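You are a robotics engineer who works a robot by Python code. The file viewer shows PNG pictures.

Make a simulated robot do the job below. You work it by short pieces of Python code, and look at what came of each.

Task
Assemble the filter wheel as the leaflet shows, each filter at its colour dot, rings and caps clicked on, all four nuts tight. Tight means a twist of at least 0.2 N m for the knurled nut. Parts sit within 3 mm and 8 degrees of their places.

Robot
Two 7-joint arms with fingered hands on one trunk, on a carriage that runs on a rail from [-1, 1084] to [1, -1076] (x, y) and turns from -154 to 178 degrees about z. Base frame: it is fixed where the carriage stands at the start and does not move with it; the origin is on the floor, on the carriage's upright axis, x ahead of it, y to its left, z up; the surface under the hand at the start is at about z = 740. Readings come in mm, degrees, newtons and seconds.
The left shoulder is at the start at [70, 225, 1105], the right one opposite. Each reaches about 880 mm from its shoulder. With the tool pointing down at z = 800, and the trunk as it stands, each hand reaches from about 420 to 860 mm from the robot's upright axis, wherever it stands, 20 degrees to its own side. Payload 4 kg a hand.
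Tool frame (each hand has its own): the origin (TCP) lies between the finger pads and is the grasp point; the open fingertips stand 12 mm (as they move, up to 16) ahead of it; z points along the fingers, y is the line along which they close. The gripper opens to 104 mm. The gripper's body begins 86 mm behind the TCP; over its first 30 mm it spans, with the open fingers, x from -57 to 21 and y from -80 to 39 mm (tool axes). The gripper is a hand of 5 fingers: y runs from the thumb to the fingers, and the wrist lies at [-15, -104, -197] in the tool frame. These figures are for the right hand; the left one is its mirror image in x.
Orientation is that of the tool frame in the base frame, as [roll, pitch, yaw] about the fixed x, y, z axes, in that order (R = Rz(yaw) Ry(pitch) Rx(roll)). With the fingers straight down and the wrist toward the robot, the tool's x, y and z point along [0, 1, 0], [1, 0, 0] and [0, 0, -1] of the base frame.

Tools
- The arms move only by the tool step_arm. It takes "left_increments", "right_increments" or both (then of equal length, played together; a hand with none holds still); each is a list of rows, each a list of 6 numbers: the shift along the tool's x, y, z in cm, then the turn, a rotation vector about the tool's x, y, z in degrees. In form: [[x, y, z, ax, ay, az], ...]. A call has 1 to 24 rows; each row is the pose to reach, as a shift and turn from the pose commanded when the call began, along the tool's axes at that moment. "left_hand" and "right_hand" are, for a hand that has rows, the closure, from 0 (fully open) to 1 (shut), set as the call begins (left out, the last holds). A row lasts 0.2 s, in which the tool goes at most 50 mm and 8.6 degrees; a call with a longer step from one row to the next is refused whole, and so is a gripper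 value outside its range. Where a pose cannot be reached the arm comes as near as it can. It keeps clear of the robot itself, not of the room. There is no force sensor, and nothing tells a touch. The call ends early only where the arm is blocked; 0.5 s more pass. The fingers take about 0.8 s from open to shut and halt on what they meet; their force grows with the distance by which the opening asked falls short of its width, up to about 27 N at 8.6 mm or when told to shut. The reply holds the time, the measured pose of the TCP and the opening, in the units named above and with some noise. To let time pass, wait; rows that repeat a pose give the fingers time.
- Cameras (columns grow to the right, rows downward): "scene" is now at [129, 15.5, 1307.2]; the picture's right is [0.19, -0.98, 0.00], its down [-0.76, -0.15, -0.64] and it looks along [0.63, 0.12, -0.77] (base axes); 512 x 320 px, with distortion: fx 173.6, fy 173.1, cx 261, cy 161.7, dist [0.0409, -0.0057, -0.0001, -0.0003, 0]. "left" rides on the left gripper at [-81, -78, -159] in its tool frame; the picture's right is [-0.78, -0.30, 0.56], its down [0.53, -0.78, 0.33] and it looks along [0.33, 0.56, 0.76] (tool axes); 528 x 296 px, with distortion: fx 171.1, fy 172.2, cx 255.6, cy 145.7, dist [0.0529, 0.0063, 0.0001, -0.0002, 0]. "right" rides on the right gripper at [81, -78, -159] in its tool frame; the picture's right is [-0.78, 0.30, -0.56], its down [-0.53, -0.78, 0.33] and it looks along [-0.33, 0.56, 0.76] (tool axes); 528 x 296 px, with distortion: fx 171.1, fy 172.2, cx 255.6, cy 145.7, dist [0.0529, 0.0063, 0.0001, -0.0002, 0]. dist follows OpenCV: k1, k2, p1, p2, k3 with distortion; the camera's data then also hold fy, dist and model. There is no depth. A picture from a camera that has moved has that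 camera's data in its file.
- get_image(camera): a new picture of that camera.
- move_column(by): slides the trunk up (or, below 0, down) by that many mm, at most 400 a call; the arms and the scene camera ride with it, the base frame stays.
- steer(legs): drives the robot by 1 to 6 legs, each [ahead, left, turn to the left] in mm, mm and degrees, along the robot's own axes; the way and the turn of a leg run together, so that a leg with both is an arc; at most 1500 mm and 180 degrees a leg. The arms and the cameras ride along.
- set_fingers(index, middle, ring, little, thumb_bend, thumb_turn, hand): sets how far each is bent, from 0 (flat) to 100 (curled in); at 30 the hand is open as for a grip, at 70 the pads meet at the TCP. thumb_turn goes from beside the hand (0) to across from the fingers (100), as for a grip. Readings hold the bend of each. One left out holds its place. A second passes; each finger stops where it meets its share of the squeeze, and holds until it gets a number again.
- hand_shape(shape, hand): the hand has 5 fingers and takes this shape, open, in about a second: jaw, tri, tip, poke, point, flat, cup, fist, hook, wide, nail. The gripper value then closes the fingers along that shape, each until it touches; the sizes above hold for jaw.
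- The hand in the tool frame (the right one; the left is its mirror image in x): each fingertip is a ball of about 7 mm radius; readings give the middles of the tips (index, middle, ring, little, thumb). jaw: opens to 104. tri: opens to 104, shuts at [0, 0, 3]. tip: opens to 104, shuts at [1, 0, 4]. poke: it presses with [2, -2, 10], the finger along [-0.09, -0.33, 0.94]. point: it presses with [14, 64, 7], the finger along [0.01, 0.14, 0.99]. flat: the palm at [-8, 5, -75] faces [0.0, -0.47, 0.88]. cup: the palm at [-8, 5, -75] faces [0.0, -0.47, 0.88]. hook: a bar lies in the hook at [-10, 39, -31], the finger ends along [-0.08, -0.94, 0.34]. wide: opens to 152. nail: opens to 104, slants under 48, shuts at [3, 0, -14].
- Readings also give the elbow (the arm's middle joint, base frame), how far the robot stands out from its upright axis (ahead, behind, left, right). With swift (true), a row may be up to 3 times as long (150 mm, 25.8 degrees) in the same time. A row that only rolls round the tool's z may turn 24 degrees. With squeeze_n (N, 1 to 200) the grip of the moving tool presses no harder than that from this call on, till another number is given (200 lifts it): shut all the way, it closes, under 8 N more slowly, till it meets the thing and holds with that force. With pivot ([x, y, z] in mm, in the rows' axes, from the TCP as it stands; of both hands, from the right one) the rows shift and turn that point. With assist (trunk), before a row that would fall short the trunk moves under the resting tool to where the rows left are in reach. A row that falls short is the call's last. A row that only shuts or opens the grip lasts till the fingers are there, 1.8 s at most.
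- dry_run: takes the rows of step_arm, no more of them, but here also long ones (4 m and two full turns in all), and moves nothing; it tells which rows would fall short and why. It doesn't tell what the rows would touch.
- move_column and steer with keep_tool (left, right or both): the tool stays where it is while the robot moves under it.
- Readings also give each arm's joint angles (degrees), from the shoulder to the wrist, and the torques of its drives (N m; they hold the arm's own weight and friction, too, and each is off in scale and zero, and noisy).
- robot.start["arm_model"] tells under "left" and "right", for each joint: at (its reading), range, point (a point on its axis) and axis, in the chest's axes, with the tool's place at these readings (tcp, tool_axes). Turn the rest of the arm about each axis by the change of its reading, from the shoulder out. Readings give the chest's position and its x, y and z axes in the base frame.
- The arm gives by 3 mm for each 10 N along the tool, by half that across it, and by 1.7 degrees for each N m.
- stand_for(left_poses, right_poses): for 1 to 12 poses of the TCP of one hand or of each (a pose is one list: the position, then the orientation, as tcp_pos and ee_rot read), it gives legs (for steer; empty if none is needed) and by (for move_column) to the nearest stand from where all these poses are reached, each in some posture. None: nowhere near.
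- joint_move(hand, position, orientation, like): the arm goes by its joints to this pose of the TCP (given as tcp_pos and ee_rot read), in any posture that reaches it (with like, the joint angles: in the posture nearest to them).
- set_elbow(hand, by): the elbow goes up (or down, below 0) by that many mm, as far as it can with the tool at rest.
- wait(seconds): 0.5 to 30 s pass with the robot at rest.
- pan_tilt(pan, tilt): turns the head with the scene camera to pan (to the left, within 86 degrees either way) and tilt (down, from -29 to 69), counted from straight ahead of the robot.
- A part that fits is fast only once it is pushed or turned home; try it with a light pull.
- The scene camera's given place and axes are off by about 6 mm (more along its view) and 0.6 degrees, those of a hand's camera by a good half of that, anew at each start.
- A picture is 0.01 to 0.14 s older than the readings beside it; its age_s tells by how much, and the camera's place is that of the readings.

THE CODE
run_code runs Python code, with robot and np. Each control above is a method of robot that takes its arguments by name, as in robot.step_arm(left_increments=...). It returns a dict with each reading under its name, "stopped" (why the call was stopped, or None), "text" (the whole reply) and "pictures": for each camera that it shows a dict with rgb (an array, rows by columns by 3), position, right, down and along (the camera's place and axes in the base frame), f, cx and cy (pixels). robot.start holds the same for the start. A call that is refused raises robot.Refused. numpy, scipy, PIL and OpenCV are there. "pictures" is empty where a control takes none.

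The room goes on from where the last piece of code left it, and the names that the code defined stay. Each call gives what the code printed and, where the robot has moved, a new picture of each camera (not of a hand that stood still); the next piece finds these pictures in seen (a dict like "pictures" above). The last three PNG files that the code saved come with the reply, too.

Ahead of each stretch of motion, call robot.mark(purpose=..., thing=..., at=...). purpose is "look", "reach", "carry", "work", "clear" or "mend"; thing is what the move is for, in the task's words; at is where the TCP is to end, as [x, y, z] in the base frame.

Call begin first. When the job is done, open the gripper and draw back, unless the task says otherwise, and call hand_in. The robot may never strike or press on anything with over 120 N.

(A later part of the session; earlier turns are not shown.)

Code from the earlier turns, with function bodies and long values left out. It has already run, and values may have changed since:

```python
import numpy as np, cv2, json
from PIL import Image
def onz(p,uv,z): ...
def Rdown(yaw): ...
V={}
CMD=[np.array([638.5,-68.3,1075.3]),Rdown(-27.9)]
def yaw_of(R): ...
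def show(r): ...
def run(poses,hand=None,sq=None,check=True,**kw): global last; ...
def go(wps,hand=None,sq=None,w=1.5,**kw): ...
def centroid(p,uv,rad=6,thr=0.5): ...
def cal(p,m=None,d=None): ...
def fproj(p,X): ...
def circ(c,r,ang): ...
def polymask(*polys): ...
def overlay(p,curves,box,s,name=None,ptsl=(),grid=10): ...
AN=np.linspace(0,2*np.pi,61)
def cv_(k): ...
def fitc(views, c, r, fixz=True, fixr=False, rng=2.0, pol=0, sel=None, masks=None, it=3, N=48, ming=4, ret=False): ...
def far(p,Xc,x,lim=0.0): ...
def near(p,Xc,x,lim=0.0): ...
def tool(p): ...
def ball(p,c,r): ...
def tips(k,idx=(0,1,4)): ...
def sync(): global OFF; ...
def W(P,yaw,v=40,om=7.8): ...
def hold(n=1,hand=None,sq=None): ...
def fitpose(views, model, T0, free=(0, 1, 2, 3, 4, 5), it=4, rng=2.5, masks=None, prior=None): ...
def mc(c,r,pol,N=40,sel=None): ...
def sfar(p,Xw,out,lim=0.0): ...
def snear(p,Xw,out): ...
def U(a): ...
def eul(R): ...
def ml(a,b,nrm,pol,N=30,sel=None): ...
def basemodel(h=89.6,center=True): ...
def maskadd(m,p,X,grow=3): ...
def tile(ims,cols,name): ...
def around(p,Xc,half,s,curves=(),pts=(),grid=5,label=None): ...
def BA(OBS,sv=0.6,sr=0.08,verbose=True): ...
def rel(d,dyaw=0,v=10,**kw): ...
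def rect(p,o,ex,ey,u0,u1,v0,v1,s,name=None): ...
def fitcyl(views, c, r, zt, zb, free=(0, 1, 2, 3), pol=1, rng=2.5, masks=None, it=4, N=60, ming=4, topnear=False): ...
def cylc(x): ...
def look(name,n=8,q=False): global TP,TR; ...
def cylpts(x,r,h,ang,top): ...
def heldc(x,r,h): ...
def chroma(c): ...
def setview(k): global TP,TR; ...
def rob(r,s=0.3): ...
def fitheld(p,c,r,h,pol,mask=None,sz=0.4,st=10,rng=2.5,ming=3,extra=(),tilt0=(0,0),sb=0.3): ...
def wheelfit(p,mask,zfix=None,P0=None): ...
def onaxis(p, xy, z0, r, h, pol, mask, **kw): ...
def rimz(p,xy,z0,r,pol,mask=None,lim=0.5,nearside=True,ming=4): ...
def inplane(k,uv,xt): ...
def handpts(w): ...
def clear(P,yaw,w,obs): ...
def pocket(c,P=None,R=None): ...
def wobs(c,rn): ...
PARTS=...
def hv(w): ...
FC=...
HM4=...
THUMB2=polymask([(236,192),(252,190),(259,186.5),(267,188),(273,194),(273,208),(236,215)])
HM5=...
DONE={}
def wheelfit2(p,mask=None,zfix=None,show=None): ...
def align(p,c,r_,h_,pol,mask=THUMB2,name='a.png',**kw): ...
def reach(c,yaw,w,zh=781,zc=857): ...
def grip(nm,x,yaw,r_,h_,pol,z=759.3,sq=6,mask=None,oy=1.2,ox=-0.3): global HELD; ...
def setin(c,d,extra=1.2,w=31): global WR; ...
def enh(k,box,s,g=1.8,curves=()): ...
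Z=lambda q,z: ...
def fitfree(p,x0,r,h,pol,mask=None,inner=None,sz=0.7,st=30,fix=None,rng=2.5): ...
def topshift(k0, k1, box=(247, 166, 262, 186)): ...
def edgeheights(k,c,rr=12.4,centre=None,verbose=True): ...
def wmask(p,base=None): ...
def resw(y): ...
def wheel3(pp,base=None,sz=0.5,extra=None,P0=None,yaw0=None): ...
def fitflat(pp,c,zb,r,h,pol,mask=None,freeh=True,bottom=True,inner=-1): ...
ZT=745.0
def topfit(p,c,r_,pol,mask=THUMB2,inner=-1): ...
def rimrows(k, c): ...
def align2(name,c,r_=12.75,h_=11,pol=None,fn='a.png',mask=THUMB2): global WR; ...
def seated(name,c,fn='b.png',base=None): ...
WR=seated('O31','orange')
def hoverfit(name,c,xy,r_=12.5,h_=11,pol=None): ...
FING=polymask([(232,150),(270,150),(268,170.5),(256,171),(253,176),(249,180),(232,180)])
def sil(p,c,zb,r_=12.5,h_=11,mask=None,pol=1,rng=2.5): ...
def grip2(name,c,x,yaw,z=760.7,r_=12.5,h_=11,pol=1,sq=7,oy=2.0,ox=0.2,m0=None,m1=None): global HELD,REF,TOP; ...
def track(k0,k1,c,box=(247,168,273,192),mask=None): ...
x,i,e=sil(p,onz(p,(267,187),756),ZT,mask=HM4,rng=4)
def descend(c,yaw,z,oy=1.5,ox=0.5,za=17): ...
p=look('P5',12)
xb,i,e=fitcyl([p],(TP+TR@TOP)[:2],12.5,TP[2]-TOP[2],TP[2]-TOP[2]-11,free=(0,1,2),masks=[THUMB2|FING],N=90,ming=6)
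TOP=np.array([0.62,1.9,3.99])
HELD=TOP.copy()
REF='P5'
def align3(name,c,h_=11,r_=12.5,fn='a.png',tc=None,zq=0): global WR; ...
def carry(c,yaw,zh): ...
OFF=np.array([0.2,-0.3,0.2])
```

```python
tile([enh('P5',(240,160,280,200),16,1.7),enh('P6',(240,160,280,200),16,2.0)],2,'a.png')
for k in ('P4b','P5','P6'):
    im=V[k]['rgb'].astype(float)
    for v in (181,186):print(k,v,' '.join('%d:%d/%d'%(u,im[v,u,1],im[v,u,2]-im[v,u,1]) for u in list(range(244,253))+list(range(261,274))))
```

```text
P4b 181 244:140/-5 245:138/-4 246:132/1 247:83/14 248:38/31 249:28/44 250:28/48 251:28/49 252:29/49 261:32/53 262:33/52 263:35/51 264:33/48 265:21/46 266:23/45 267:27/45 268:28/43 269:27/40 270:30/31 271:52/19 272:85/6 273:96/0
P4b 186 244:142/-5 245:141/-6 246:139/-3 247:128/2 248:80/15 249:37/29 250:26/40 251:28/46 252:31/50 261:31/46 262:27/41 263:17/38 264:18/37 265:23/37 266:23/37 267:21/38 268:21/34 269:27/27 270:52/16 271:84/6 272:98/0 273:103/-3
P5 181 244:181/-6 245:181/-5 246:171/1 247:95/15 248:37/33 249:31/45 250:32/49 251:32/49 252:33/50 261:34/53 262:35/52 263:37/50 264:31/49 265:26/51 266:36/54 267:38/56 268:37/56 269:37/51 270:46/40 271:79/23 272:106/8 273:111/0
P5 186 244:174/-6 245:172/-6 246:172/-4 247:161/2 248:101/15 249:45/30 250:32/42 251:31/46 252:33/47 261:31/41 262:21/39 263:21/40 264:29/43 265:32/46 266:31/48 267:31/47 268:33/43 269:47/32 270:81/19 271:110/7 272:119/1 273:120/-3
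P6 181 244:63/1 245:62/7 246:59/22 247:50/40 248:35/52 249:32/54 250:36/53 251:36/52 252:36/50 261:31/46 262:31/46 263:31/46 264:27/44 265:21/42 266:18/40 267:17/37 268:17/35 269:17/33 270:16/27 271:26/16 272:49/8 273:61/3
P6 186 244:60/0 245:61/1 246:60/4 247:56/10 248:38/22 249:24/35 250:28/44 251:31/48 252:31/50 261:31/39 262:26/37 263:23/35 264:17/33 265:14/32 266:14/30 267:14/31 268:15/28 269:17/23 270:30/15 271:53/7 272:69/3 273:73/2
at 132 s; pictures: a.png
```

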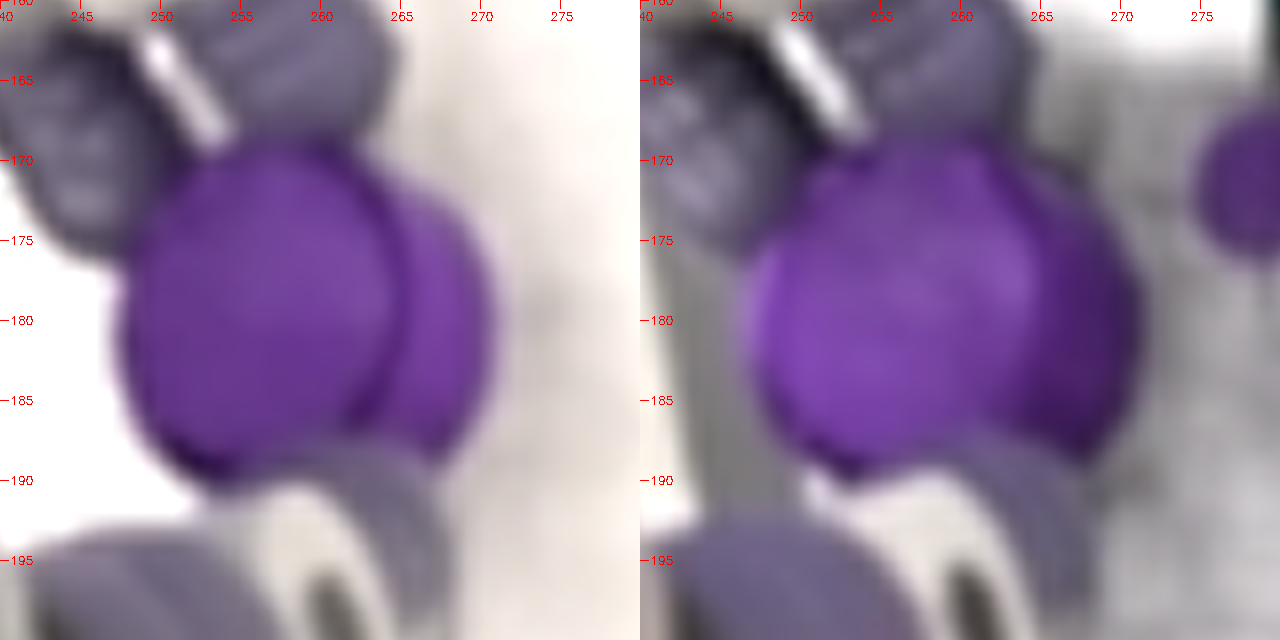

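```python
T0=TP+TR@TOP;T=onz(cal(V['P6']),fproj(cal(V['P6']),T0)[0]+[-0.2,0],T0[2]);TOP=TR.T@(T-TP);print(TOP);REF='P6'
P,R,_,_=wheel3(cal(V['P6']));d=pocket('purple',P,R)-(T-[0,0,11]);print(d,TR.T@d)
r=rel((d[0],d[1],d[2]+2.0),0,3)
d=align3('P7','purple')
```

```text
[0.86 2.02 3.99]
[-1.    2.35 -3.13] [1.57 1.99 3.14]
t 132.4 tcp [649.1 -83.6 789.7] yaw 74.8 rot [180.0, -0.2, 164.8] cmd [648.07 -84.22 788.67] w 17.6  
P7 true [648.16 -84.19 789.36] yaw 74.89 tilt [-0.28  0.1 ] true-cmd [0.09 0.04 0.69] dz 0.79
shift px [0.04 0.03] wheel [698.06 -98.02 772.24] 162.56 (400, 0.134) 
 pocket-bottom [ 0.41 -0.3  -2.13] in tool [-0.48 -0.18  2.13]
at 132 s; pictures: scene, a.png
```

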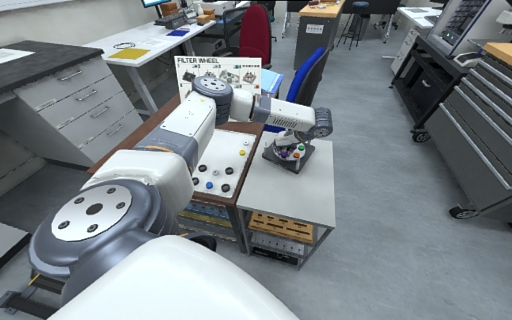

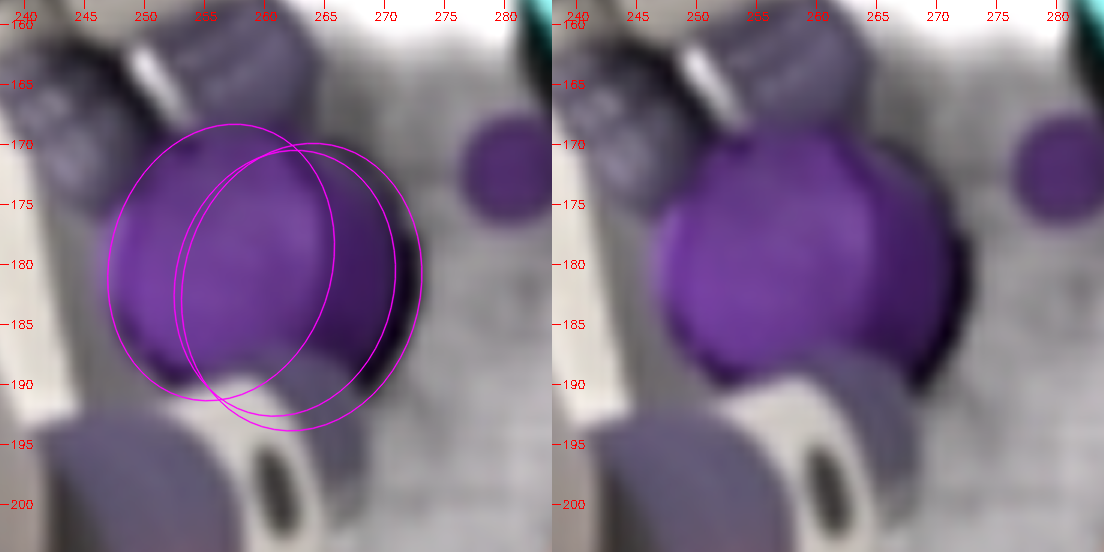

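```python
c=CMD[0]+CMD[1]@[-0.2,0,0]
r=go([(c+[0,0,-5.0],CMD[1],1.8)],w=1)
d=align3('P8','purple')
```

```text
t 133.4 tcp [648.  -84.6 784.8] yaw 74.8 rot [180.0, -0.2, 164.8] cmd [648.26 -84.28 783.67] w 18.3  
P8 true [647.77 -84.22 784.38] yaw 74.87 tilt [-0.11  0.05] true-cmd [-0.49  0.05  0.71] dz 0.98
shift px [ 0.04 -0.03] wheel [697.86 -98.08 771.2 ] 162.47 (380, 0.115) 
 pocket-bottom [ 0.57 -0.3   1.81] in tool [-0.63 -0.14 -1.82]
at 133 s; pictures: scene, left, a.png
```

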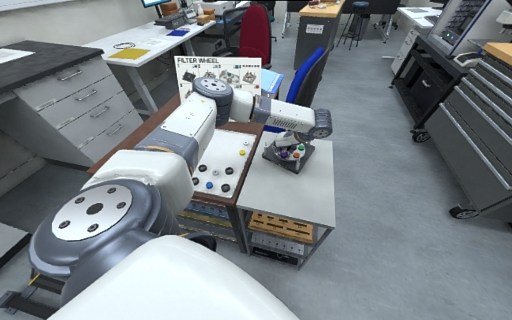

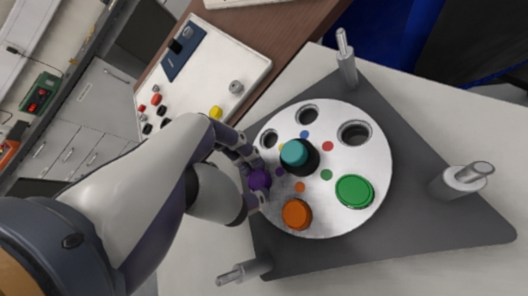

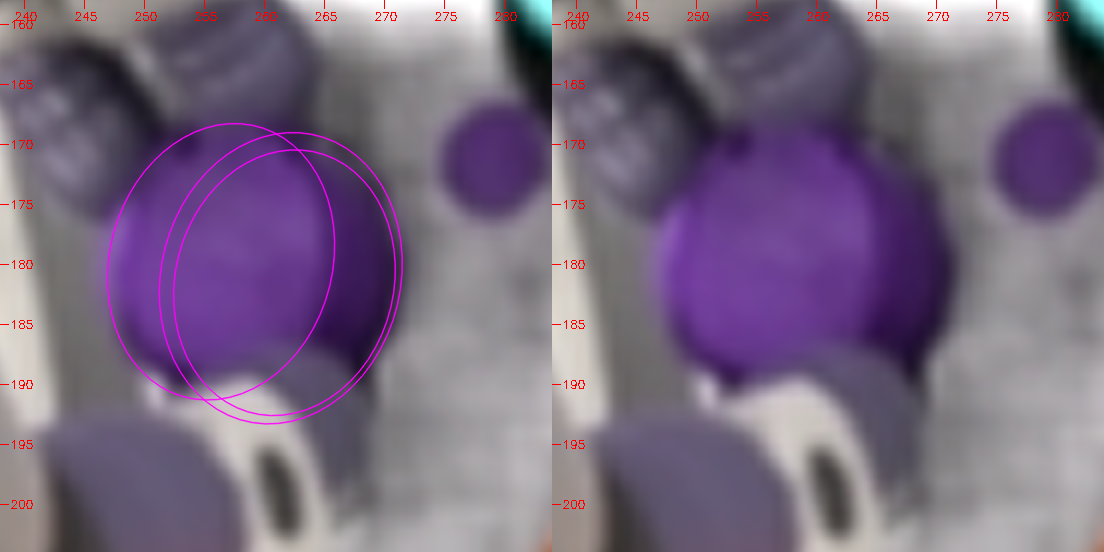

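```python
r=go([(CMD[0]+CMD[1]@[-0.4,-0.1,1.4],CMD[1],1.5)],w=1)
d=align3('P9','purple')
```

```text
t 133.9 tcp [649.1 -86.5 783.7] yaw 74.9 rot [-180.0, -0.1, 164.9] cmd [648.62 -84.48 782.27] w 18.3  
P9 true [649.25 -85.86 783.48] yaw 74.93 tilt [-0.15  0.13] true-cmd [ 0.63 -1.39  1.21] dz 0.51
shift px [ 0.04 -0.04] wheel [698.7  -99.61 771.01] 162.57 (361, 0.123) 
 pocket-bottom [-0.11 -0.31  2.52] in tool [ 0.03 -0.32 -2.52]
at 134 s; pictures: scene, a.png
```

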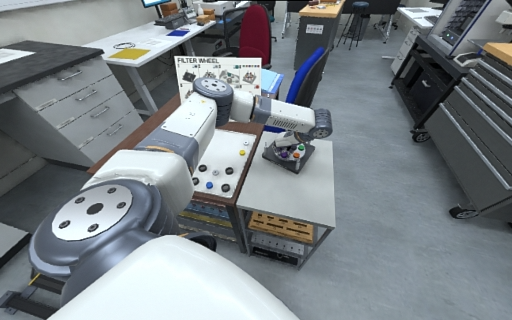

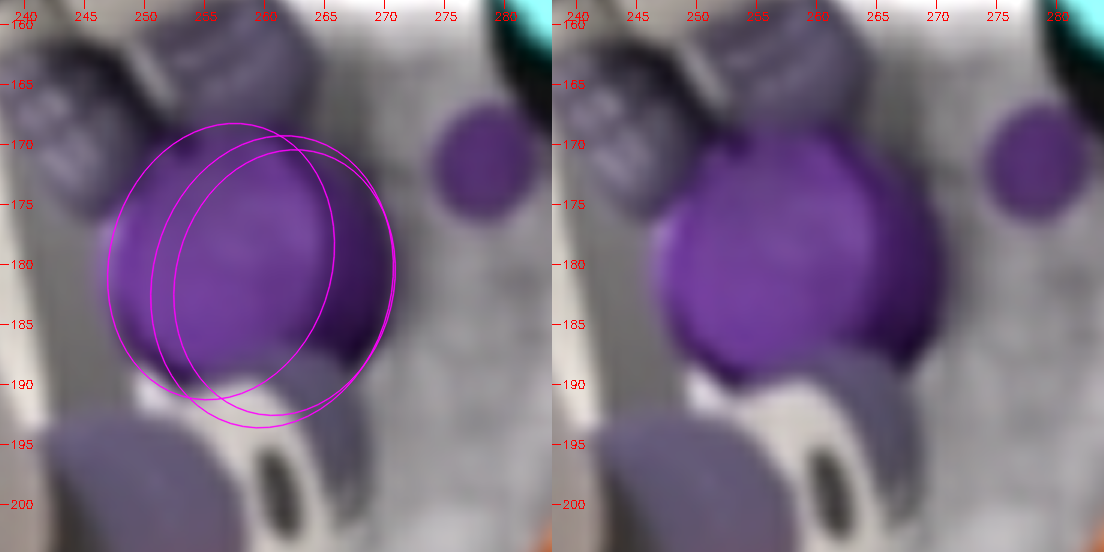

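```python
r=run([(CMD[0]+[0,0,1.5],CMD[1])]*2,hand=hv(31),sq=200,check=False)
WR=seated('P10','purple');DONE['purple']=(12.5,8.5)
p=cal(V['P10']);P,R,i,e=wheel3(p,HM4|HM5)
cur=[]
for c in ('green','orange','purple'):
    q=pocket(c,P,R);cur+=[circ(q+[0,0,7.5],12.5,AN)]
    x,i,e=fitheld(p,q+[0,0,2],12.5,11,None,None,sz=1,st=10,extra=[(12.5,True,'far',chroma(FC[c])),(12.5,True,'near',-1)]);print(c,x[:3]-q,x[3:5],i)
overlay(p,cur,(235,150,390,250),8,'a.png')
```

```text
t 134.8 tcp [649.6 -86.5 783.8] yaw 74.8 rot [-180.0, -0.2, 164.8] cmd [648.62 -84.48 783.77] w 32.4  
P10 true [650.94 -85.3  783.83] yaw 74.77 tilt [-0.14  0.09] true-cmd [ 2.32 -0.83  0.06] dz -0.07
purple far top 6.7 near top 6.8 wheel yaw 162.4
green [ 0.14 -0.01  1.82] [1.9  1.54] (65, 0.09)
orange [-0.22 -0.35  1.52] [-11.76  -2.96] (61, 0.16)
purple [0.21 0.2  1.55] [  2.94 -10.5 ] (66, 0.16)
at 135 s; pictures: scene, left, b.png, a.png
```

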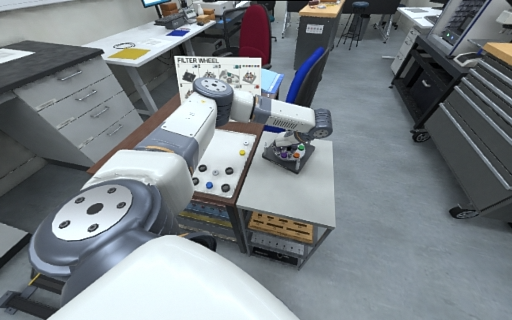

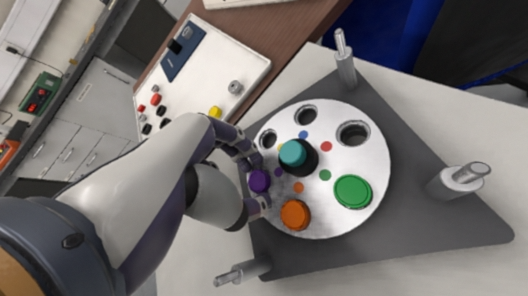

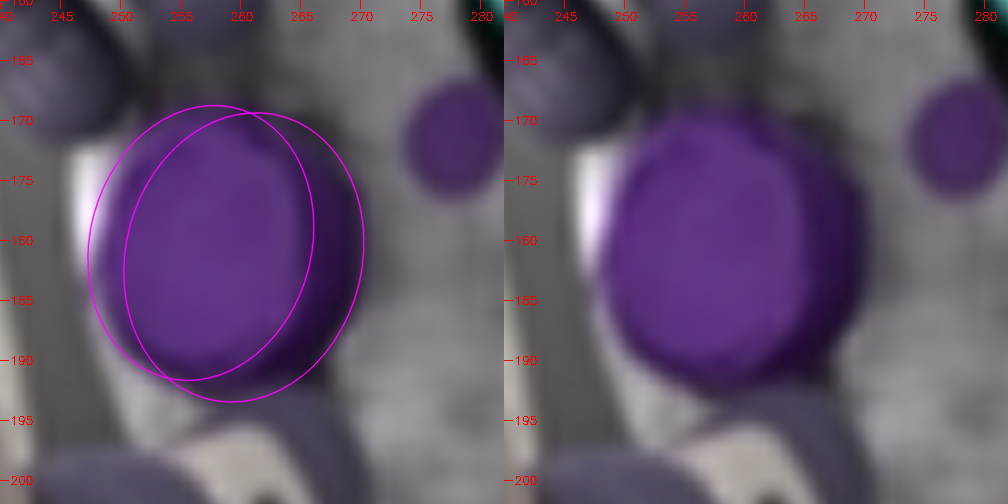

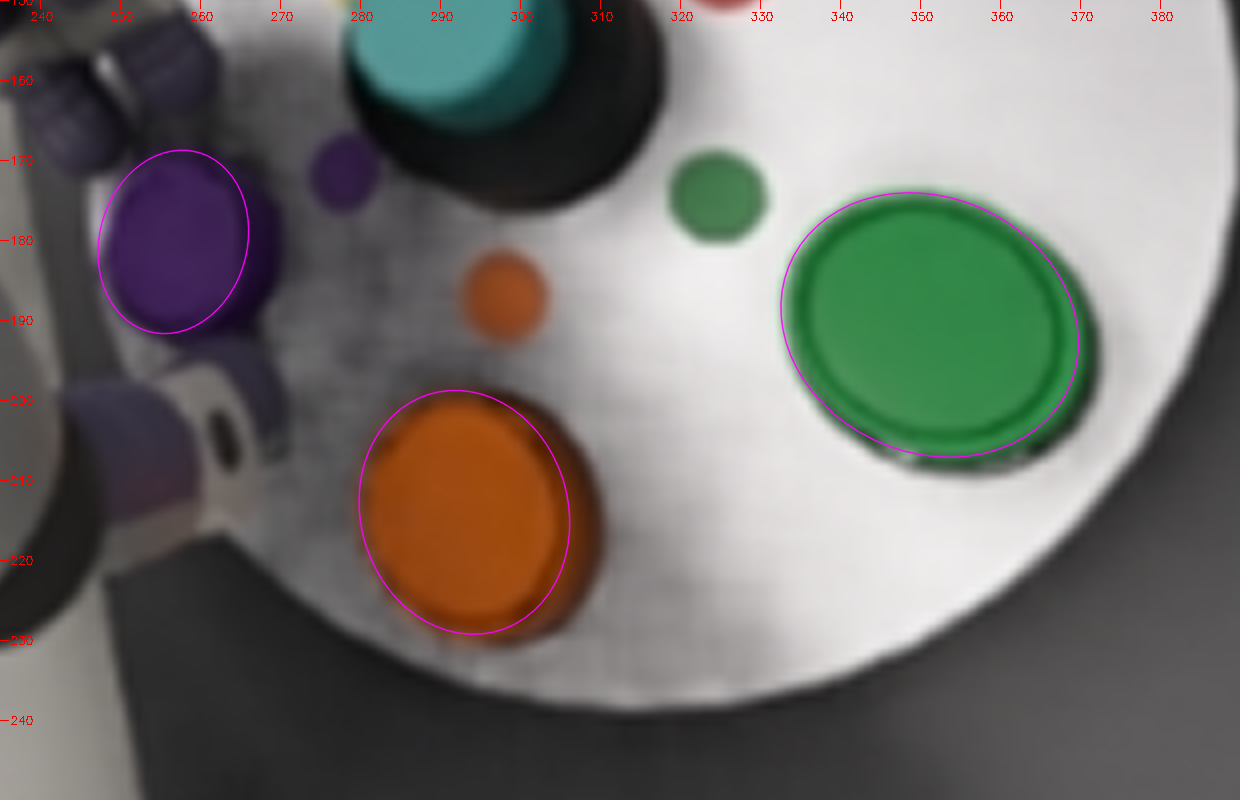

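```python
PARTS['yellow']=(643.7,100.6)
def hover(name,xy,r_=12.5,h_=11,pol=1,mask=None):
    p=look(name);sync();mask=HM4 if mask is None else mask
    x,i,e=sil(p,xy,ZT,r_,h_,mask,pol,rng=4);print('hover',x,i,TR.T@(np.r_[x[:2],ZT+h_]-TP))
    Image.fromarray(around(p,np.r_[x[:2],750],30,9,cylc(x),e)).save('b.png');return x
robot.mark(purpose='reach',thing='yellow filter',at=[643.7,100.6,760.2])
OFF=np.array([0.,0.,0.3])
r=reach(PARTS['yellow'],12,None)
x=hover('Y1',PARTS['yellow'],pol=(0,0.2,1))
```

```text
t 138.0 tcp [642.5  98.6 780.3] yaw 11.9 rot [179.8, -0.2, 101.9] cmd [642.43 100.33 780.7 ] w 32.5  
Y1 true [643.11  98.94 780.1 ] yaw 11.93 tilt [0.16 0.28] true-cmd [ 0.68 -1.39 -0.6 ] dz 0.47
hover [643.75 100.89  12.34 756.   745.  ] (82, 0.14) [ 1.68  0.94 24.11]
at 138 s; pictures: scene, left, b.png
```

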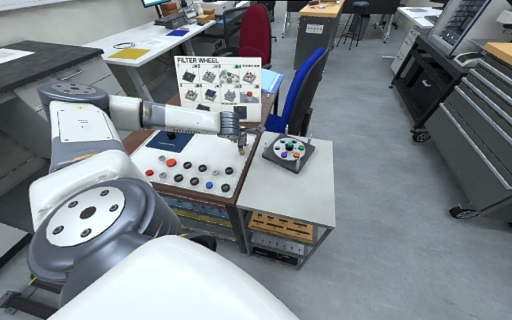

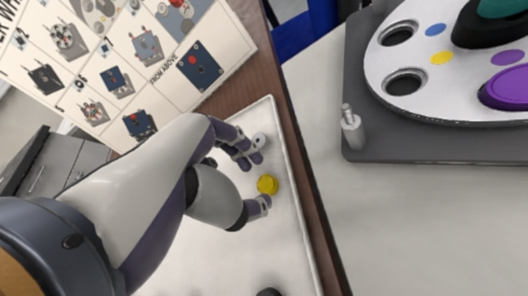

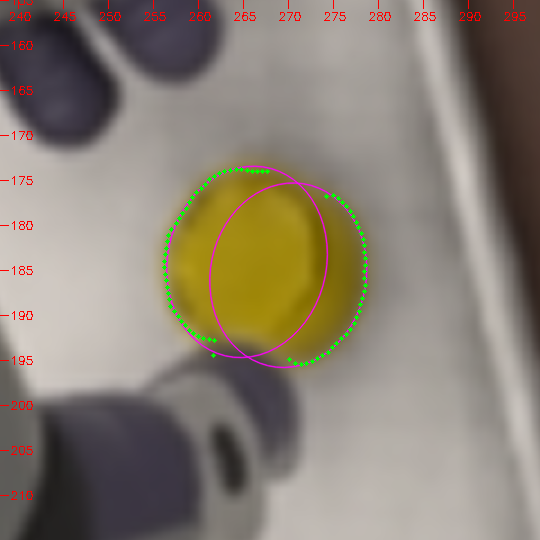

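```python
r=grip2('Y','yellow',x,12,z=760.1,pol=(0,0.2,1))
assert 16.5<r['left_gripper_width']<25 and TP[2]<761
robot.mark(purpose='carry',thing='yellow filter to its pocket',at=list(pocket('yellow')+[0,0,14]))
OFF=np.array([0.2,-0.5,0.0])
r=carry(pocket('yellow'),20,790)
d=align3('Y6','yellow')
tile([enh('Yb',(240,160,280,200),13,1.3),enh('Y6',(240,160,280,200),13,1.3)],2,'b.png')
```

```text
t 139.4 tcp [641.2 101.8 759.7] yaw 12.0 rot [179.8, -0.1, 102.0] cmd [641.16 101.67 759.6 ] w 32.5  
before [644.56 102.78  12.59 756.   745.  ] (73, 0.2) [0.3  3.23 3.37]
t 140.7 tcp [641.1 101.8 760.2] yaw 12.0 rot [179.8, -0.1, 102.0] cmd [641.16 101.67 759.6 ] w 17.2  
[[-9.4, 15.1, 4.4], [9.1, 15.1, 4.6], [25.5, -6.7, -60.6], [35.5, -8.9, -66.7], [0.3, -17.7, 3.4]]
Yb true [641.39 101.83 759.87] yaw 12.00 tilt [0.27 0.24] true-cmd [0.23 0.16 0.27] dz 0.78
z 759.3576855540208 759.8660645934555 fit [642.64 102.69  12.37 756.   745.  ] (38, 0.11) top in tool [0.57 1.38 3.88]
t 143.9 tcp [687.2 -51.1 790.1] yaw 20.2 rot [-179.8, -0.1, 110.2] cmd [686.43 -50.22 790.  ] w 17.5  
Y6 true [687.81 -50.88 789.75] yaw 20.00 tilt [-0.21  0.12] true-cmd [ 1.37 -0.66 -0.25] dz 0.81
shift px [-0.14  0.51] wheel [700.36 -99.3  771.09] 162.85 (325, 0.106) 
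 pocket-bottom [ 0.38  1.26 -3.79] in tool [1.04 0.8  3.79]
at 144 s; pictures: scene, left, c.png, a.png, b.png
```

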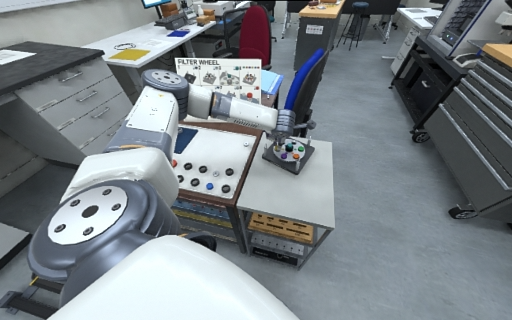

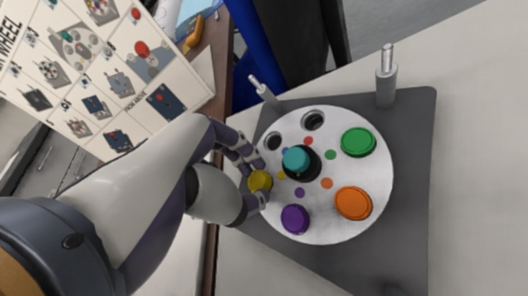

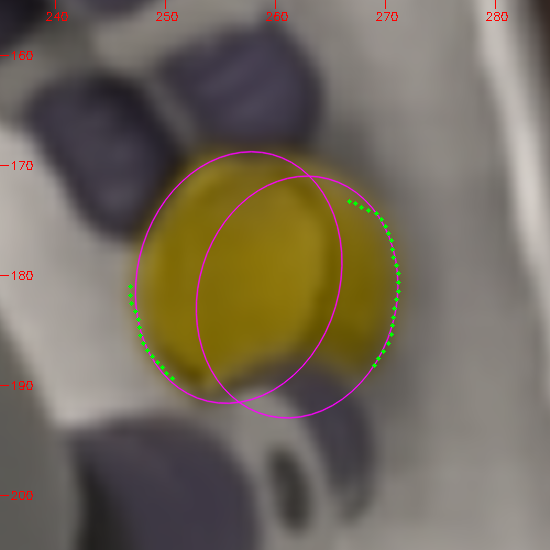

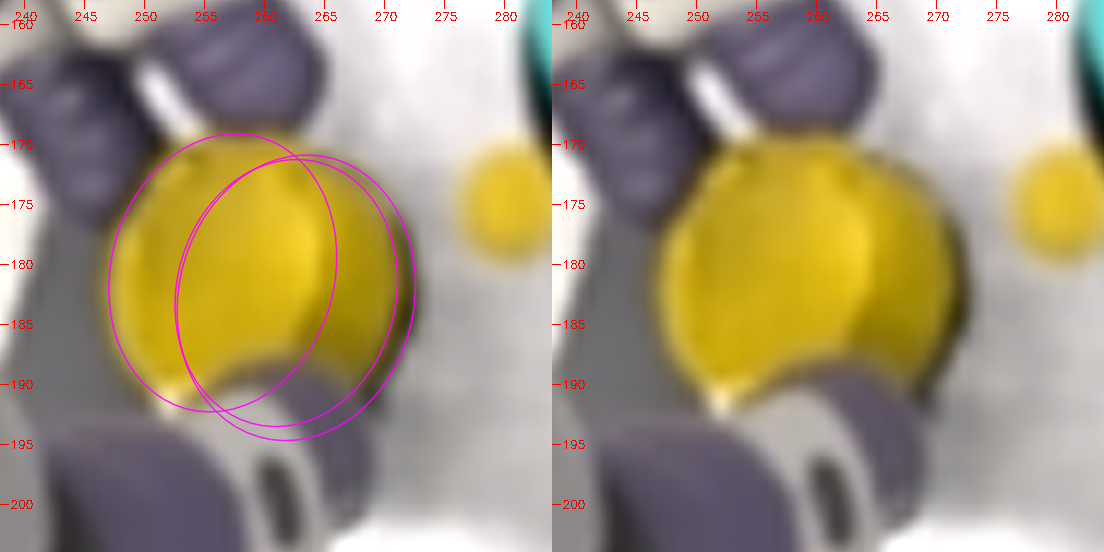

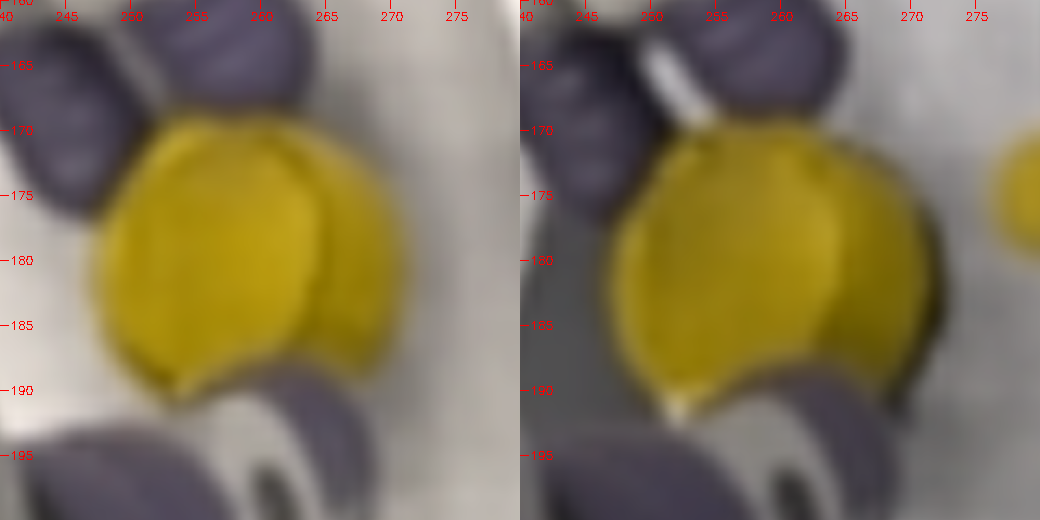

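```python
import inspect
print(CMD[0],yaw_of(CMD[1]),OFF,TOP,REF,d)
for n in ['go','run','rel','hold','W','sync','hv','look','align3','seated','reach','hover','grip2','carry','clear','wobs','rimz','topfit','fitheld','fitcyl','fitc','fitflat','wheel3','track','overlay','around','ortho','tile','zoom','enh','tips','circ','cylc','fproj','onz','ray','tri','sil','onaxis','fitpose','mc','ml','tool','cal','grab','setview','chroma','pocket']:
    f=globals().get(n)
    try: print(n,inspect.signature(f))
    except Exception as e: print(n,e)
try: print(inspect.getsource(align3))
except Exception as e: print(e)
```

```text
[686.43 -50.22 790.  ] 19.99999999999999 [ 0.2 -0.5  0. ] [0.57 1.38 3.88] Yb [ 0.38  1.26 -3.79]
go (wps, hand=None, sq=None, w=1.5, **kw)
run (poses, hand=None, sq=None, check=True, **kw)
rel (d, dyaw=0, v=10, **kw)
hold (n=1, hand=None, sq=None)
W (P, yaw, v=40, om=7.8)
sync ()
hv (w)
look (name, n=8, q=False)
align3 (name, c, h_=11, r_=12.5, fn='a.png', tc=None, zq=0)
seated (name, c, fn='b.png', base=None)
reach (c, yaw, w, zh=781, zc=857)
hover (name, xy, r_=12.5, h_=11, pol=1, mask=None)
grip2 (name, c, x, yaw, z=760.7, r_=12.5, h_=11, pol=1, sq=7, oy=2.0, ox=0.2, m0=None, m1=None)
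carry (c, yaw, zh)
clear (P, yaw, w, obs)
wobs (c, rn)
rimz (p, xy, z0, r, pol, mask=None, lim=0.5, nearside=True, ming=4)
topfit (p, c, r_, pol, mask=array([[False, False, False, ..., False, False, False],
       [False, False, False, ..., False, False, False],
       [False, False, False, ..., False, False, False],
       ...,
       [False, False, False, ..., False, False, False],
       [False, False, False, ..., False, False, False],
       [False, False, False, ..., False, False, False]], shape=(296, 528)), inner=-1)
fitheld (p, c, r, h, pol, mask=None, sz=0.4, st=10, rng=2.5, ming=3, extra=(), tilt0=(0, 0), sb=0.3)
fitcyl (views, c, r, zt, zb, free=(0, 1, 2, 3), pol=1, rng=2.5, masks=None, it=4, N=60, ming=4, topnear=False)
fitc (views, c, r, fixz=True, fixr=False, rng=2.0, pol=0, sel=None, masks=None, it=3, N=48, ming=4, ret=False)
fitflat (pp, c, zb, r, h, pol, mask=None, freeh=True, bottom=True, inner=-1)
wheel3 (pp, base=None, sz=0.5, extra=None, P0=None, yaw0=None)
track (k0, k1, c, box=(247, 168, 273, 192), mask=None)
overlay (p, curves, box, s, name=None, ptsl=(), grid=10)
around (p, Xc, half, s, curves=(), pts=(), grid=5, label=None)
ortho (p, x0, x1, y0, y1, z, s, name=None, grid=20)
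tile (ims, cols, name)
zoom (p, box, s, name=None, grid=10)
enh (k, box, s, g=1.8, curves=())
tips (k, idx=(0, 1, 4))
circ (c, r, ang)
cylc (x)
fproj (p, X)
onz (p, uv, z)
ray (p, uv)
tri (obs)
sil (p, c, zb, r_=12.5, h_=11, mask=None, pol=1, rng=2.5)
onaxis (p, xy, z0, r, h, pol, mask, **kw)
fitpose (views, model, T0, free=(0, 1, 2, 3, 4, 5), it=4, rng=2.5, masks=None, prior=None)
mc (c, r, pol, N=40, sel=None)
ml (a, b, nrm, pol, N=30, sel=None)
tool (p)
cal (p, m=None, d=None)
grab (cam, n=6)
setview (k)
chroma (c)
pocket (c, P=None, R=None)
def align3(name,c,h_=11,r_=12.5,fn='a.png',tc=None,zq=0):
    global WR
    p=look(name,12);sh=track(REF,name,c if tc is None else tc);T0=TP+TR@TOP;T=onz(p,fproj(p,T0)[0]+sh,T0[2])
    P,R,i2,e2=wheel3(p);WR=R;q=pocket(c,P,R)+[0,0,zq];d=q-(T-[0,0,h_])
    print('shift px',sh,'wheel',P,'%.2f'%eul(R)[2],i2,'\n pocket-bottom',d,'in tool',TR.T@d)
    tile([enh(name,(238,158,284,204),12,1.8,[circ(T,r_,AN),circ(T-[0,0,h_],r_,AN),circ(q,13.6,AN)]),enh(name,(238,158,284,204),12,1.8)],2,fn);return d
at 144 s; pictures: none, as the robot has not moved
```

```python
robot.mark(purpose='carry',thing='yellow filter',at=[686.8,-49,783.5])
rel((d[0],d[1],d[2]+2),0,3)
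d=align3('Y7','yellow')
```

```text
t 145.0 tcp [686.2 -48.6 789.5] yaw 20.2 rot [-179.8, -0.1, 110.2] cmd [686.82 -48.96 788.21] w 17.5  
Y7 true [687.57 -49.63 788.89] yaw 20.11 tilt [-0.12  0.03] true-cmd [ 0.75 -0.67  0.68] dz 1.42
shift px [-0.14  0.38] wheel [700.31 -99.36 772.39] 162.58 (344, 0.145) 
 pocket-bottom [ 0.68  0.01 -1.62] in tool [-0.22  0.65  1.62]
at 145 s; pictures: scene, a.png
```

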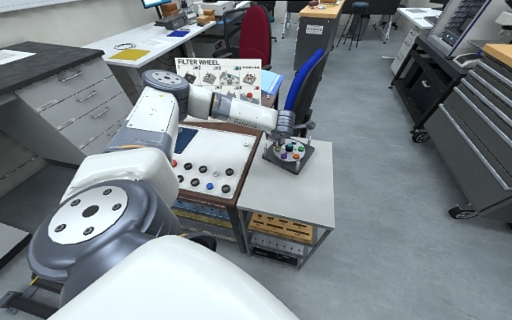

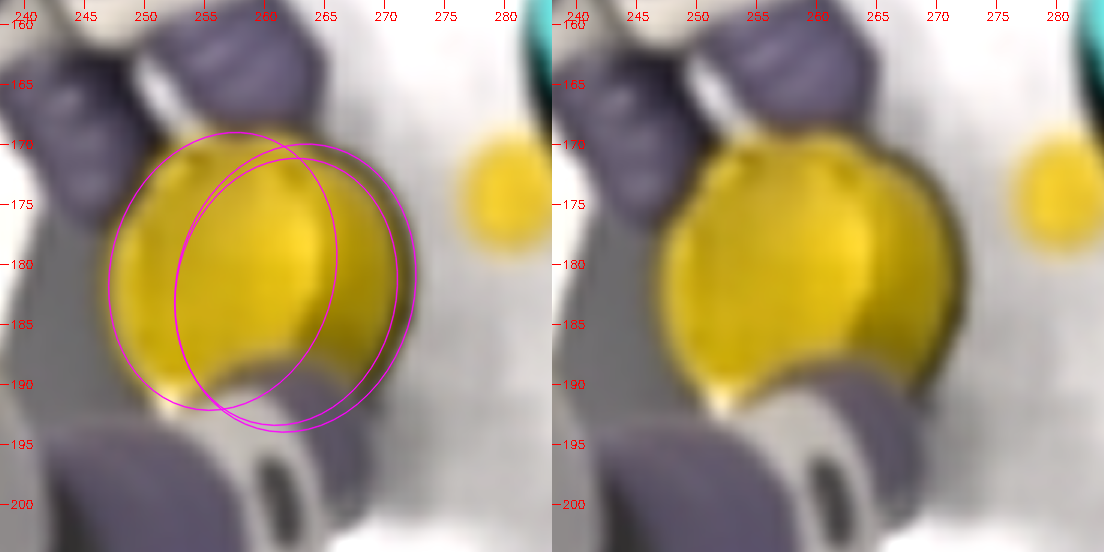

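```python
s=CMD[0].copy();R_=CMD[1]
run([(s+[0.5,0,-0.8],R_),(s+[0.5,0,-2.3],R_),(s+[0.5,0,-3.8],R_)])
d=align3('Y8','yellow')
```

```text
t 146.0 tcp [686.7 -50.6 784. ] yaw 20.2 rot [-179.8, -0.1, 110.2] cmd [687.32 -48.96 784.41] w 17.9  
Y8 true [687.62 -49.09 783.99] yaw 20.10 tilt [-0.32  0.12] true-cmd [ 0.31 -0.13 -0.42] dz 0.02
shift px [-0.27  0.37] wheel [699.2  -98.93 770.29] 162.39 (329, 0.101) 
 pocket-bottom [-0.34 -0.23  1.18] in tool [-0.1  -0.41 -1.18]
at 146 s; pictures: scene, left, a.png
```

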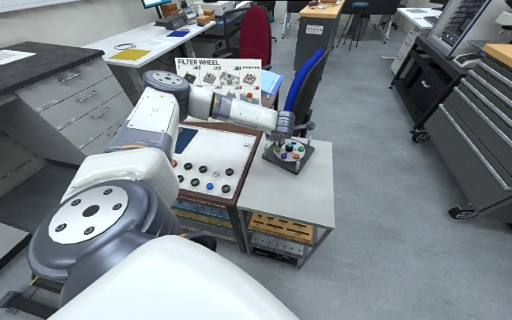

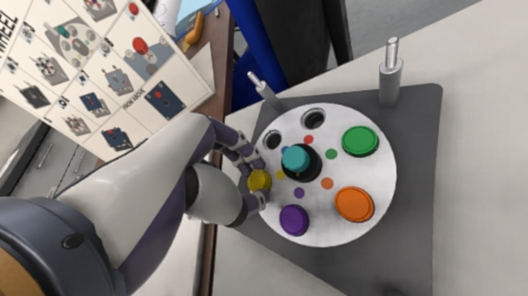

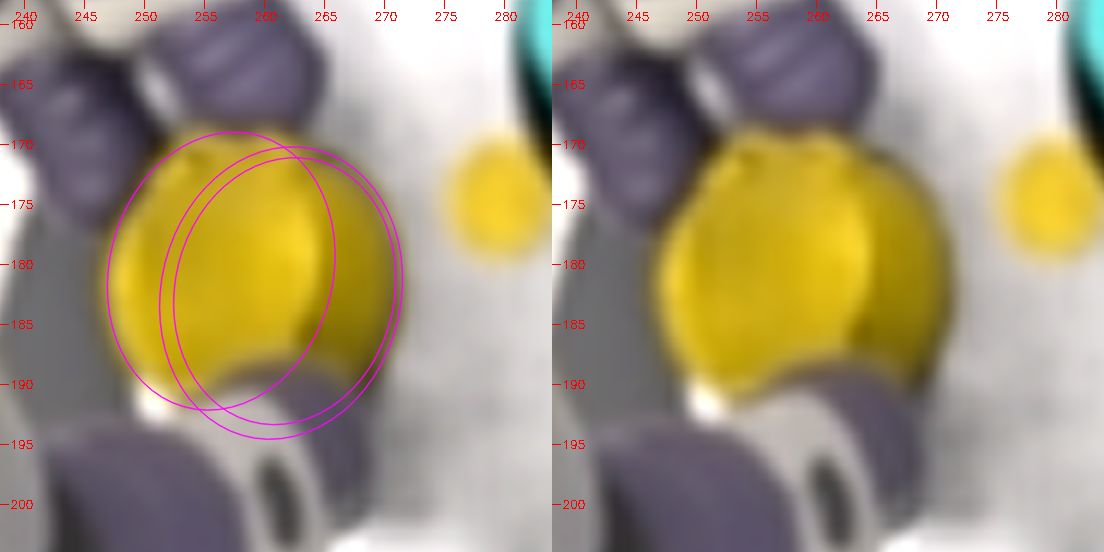

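```python
s=CMD[0].copy();R_=CMD[1]
run([(s+[-0.15,-0.1,-1.4],R_)],check=False)
d=align3('Y9','yellow')
```

```text
t 146.6 tcp [686.7 -50.7 783.9] yaw 20.2 rot [-179.9, 0.0, 110.2] cmd [687.17 -49.06 783.01] w 17.9  
Y9 true [687.65 -49.27 783.86] yaw 20.10 tilt [-0.24  0.09] true-cmd [ 0.48 -0.22  0.85] dz 0.09
shift px [-0.18  0.38] wheel [699.3  -99.08 770.92] 162.28 (326, 0.095) 
 pocket-bottom [-0.15 -0.06  1.93] in tool [ 0.   -0.17 -1.93]
at 147 s; pictures: scene, a.png
```

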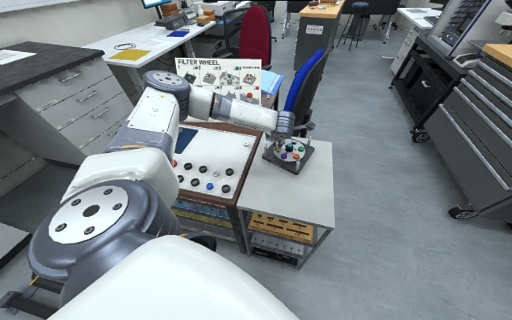

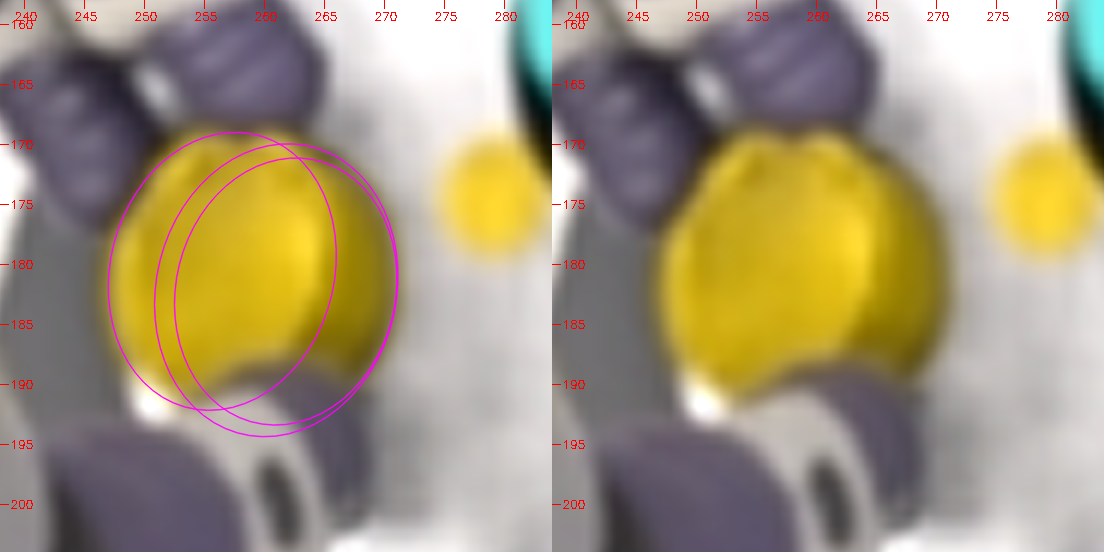

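```python
robot.mark(purpose='clear',thing='yellow filter',at=list(CMD[0]+[0,0,1.5]))
run([(CMD[0]+[0,0,1.5],CMD[1])]*2,hand=hv(31),sq=200,check=False)
WR=seated('Y10','yellow')
```

```text
t 147.5 tcp [686.4 -50.6 783.9] yaw 20.2 rot [-179.8, -0.1, 110.2] cmd [687.17 -49.06 784.51] w 32.5  
Y10 true [687.33 -49.1  783.89] yaw 20.09 tilt [-0.32  0.12] true-cmd [ 0.16 -0.05 -0.62] dz 0.03
yellow far top 6.7 near top 10.1 wheel yaw 162.3
at 148 s; pictures: scene, left, b.png
```

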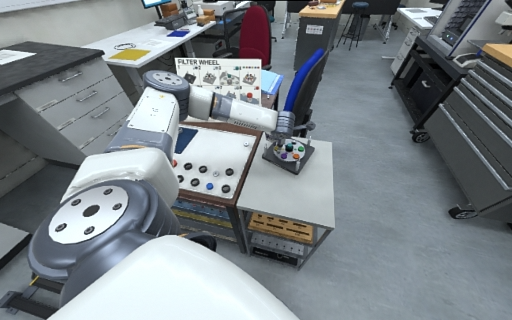

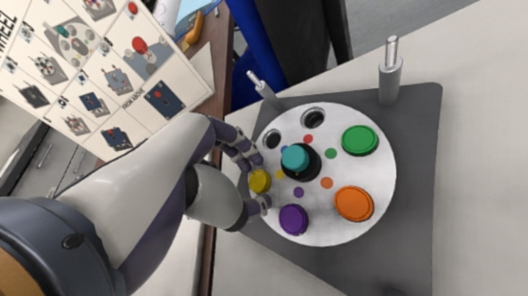

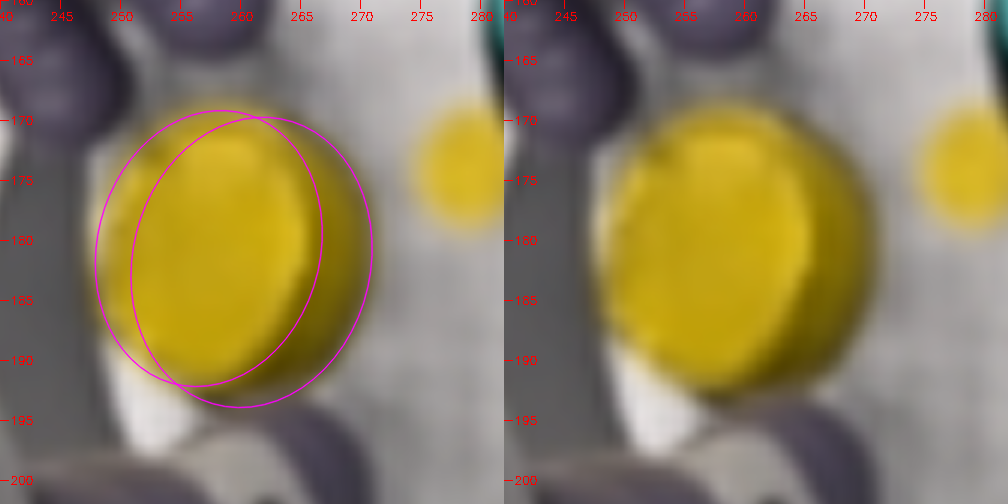

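```python
print(list(V.keys())[-45:])
p=setview('Ya');xa,i,e=sil(p,(TP+TR@[0.3,1.8,4])[:2],ZT,12.5,11,HM4,chroma(FC['yellow']));print(xa,i)
xb,i,e=sil(p,(TP+TR@[0.3,1.8,4])[:2],ZT,12.5,11,HM4,1);print(xb,i)
for x in (xa,xb):
    print('tray: far',rimz(p,x[:2],ZT+11,12.6,chroma(FC['yellow']),nearside=False,lim=0.6)[0]-ZT,'near',rimz(p,x[:2],ZT+11,12.6,-1,nearside=True,lim=0.7,ming=3)[0]-ZT)
tile([enh('Ya',(240,160,282,202),12,1.3),enh('Y10',(240,160,282,202),12,1.5)],2,'a.png')
p=setview('Y10')
```

```text
['O8', 'O9', 'O10', 'O11', 'O12', 'O13', 'O14', 'O15', 'O16', 'O17', 'O18', 'O19', 'O20', 'O21', 'O22', 'O23', 'O24', 'O25', 'O26', 'O27', 'O28', 'O29', 'O30', 'O31', 'P1', 'Pa', 'Pb', 'P2', 'P3', 'P4a', 'P4b', 'P5', 'P6', 'P7', 'P8', 'P9', 'P10', 'Y1', 'Ya', 'Yb', 'Y6', 'Y7', 'Y8', 'Y9', 'Y10']
[644.61 102.61  12.08 756.   745.  ] (83, 0.1)
[644.96 102.78  13.01 756.   745.  ] (60, 0.17)
tray: far 10.344897701209788 near 14.93183100917247
tray: far 9.931327038835207 near 14.366617907972454
at 148 s; pictures: a.png
```

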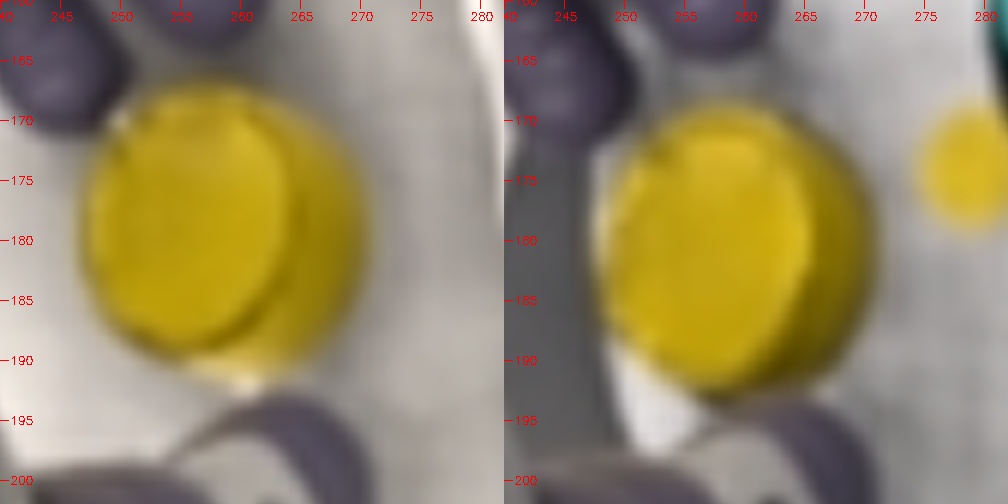

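```python
DONE['yellow']=(12.5,8.5)
print(clear(TP,20,36,wobs('yellow',12.5)))
OFF=np.array([0,0,0.3])
robot.mark(purpose='reach',thing='blue filter',at=[447,169,760])
reach(PARTS['blue'],-60,36)
x=hover('B1',PARTS['blue'],pol=1)
```

```text
(np.float64(6.689522015061671), 'blue')
t 151.2 tcp [444.8 169.6 780. ] yaw -60.2 rot [180.0, -0.2, 29.8] cmd [446.35 170.13 780.7 ] w 36.7  
B1 true [445.63 169.87 780.11] yaw -60.24 tilt [0.32 0.1 ] true-cmd [-0.72 -0.26 -0.59] dz -0.26
hover [446.46 168.85  12.34 756.   745.  ] (85, 0.05) [ 0.07  1.26 24.11]
at 151 s; pictures: scene, left, b.png
```

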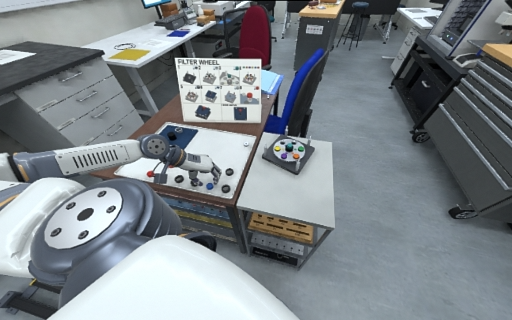

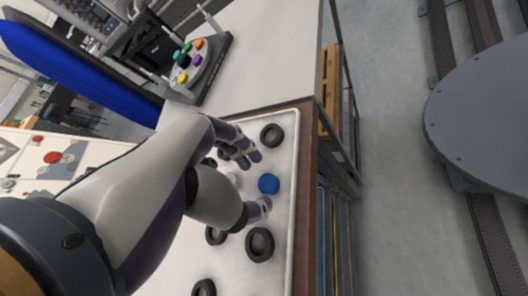

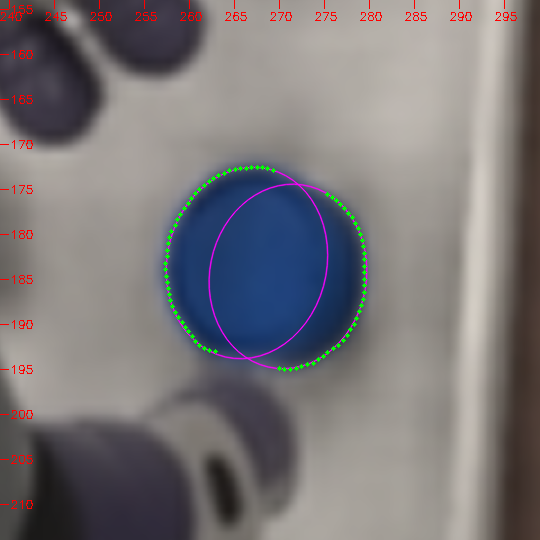

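```python
r=grip2('B','blue',x,-60,z=760.1,pol=1)
```

```text
t 152.2 tcp [447.8 171.  759.9] yaw -59.6 rot [-179.9, -0.2, 30.4] cmd [446.   170.74 759.6 ] w 36.7  
before [447.4  168.81  12.2  756.   745.  ] (85, 0.09) [-0.08  2.45  3.82]
t 153.8 tcp [448.  170.9 760. ] yaw -59.6 rot [-179.9, -0.2, 30.4] cmd [446.   170.74 759.6 ] w 19.3  
[[-9.7, 15.7, 4.3], [7.9, 15.3, 4.6], [24.7, -6.8, -60.3], [36.4, -8.2, -66.0], [-0.6, -17.8, 2.6]]
Bb true [446.3  170.79 759.91] yaw -59.82 tilt [0.17 0.25] true-cmd [0.3  0.05 0.31] dz 0.20
z 759.8288590949203 759.9128045950273 fit [447.04 169.3   12.39 756.   745.  ] (41, 0.08) top in tool [-0.13  1.66  3.91]
at 154 s; pictures: scene, left, c.png
```

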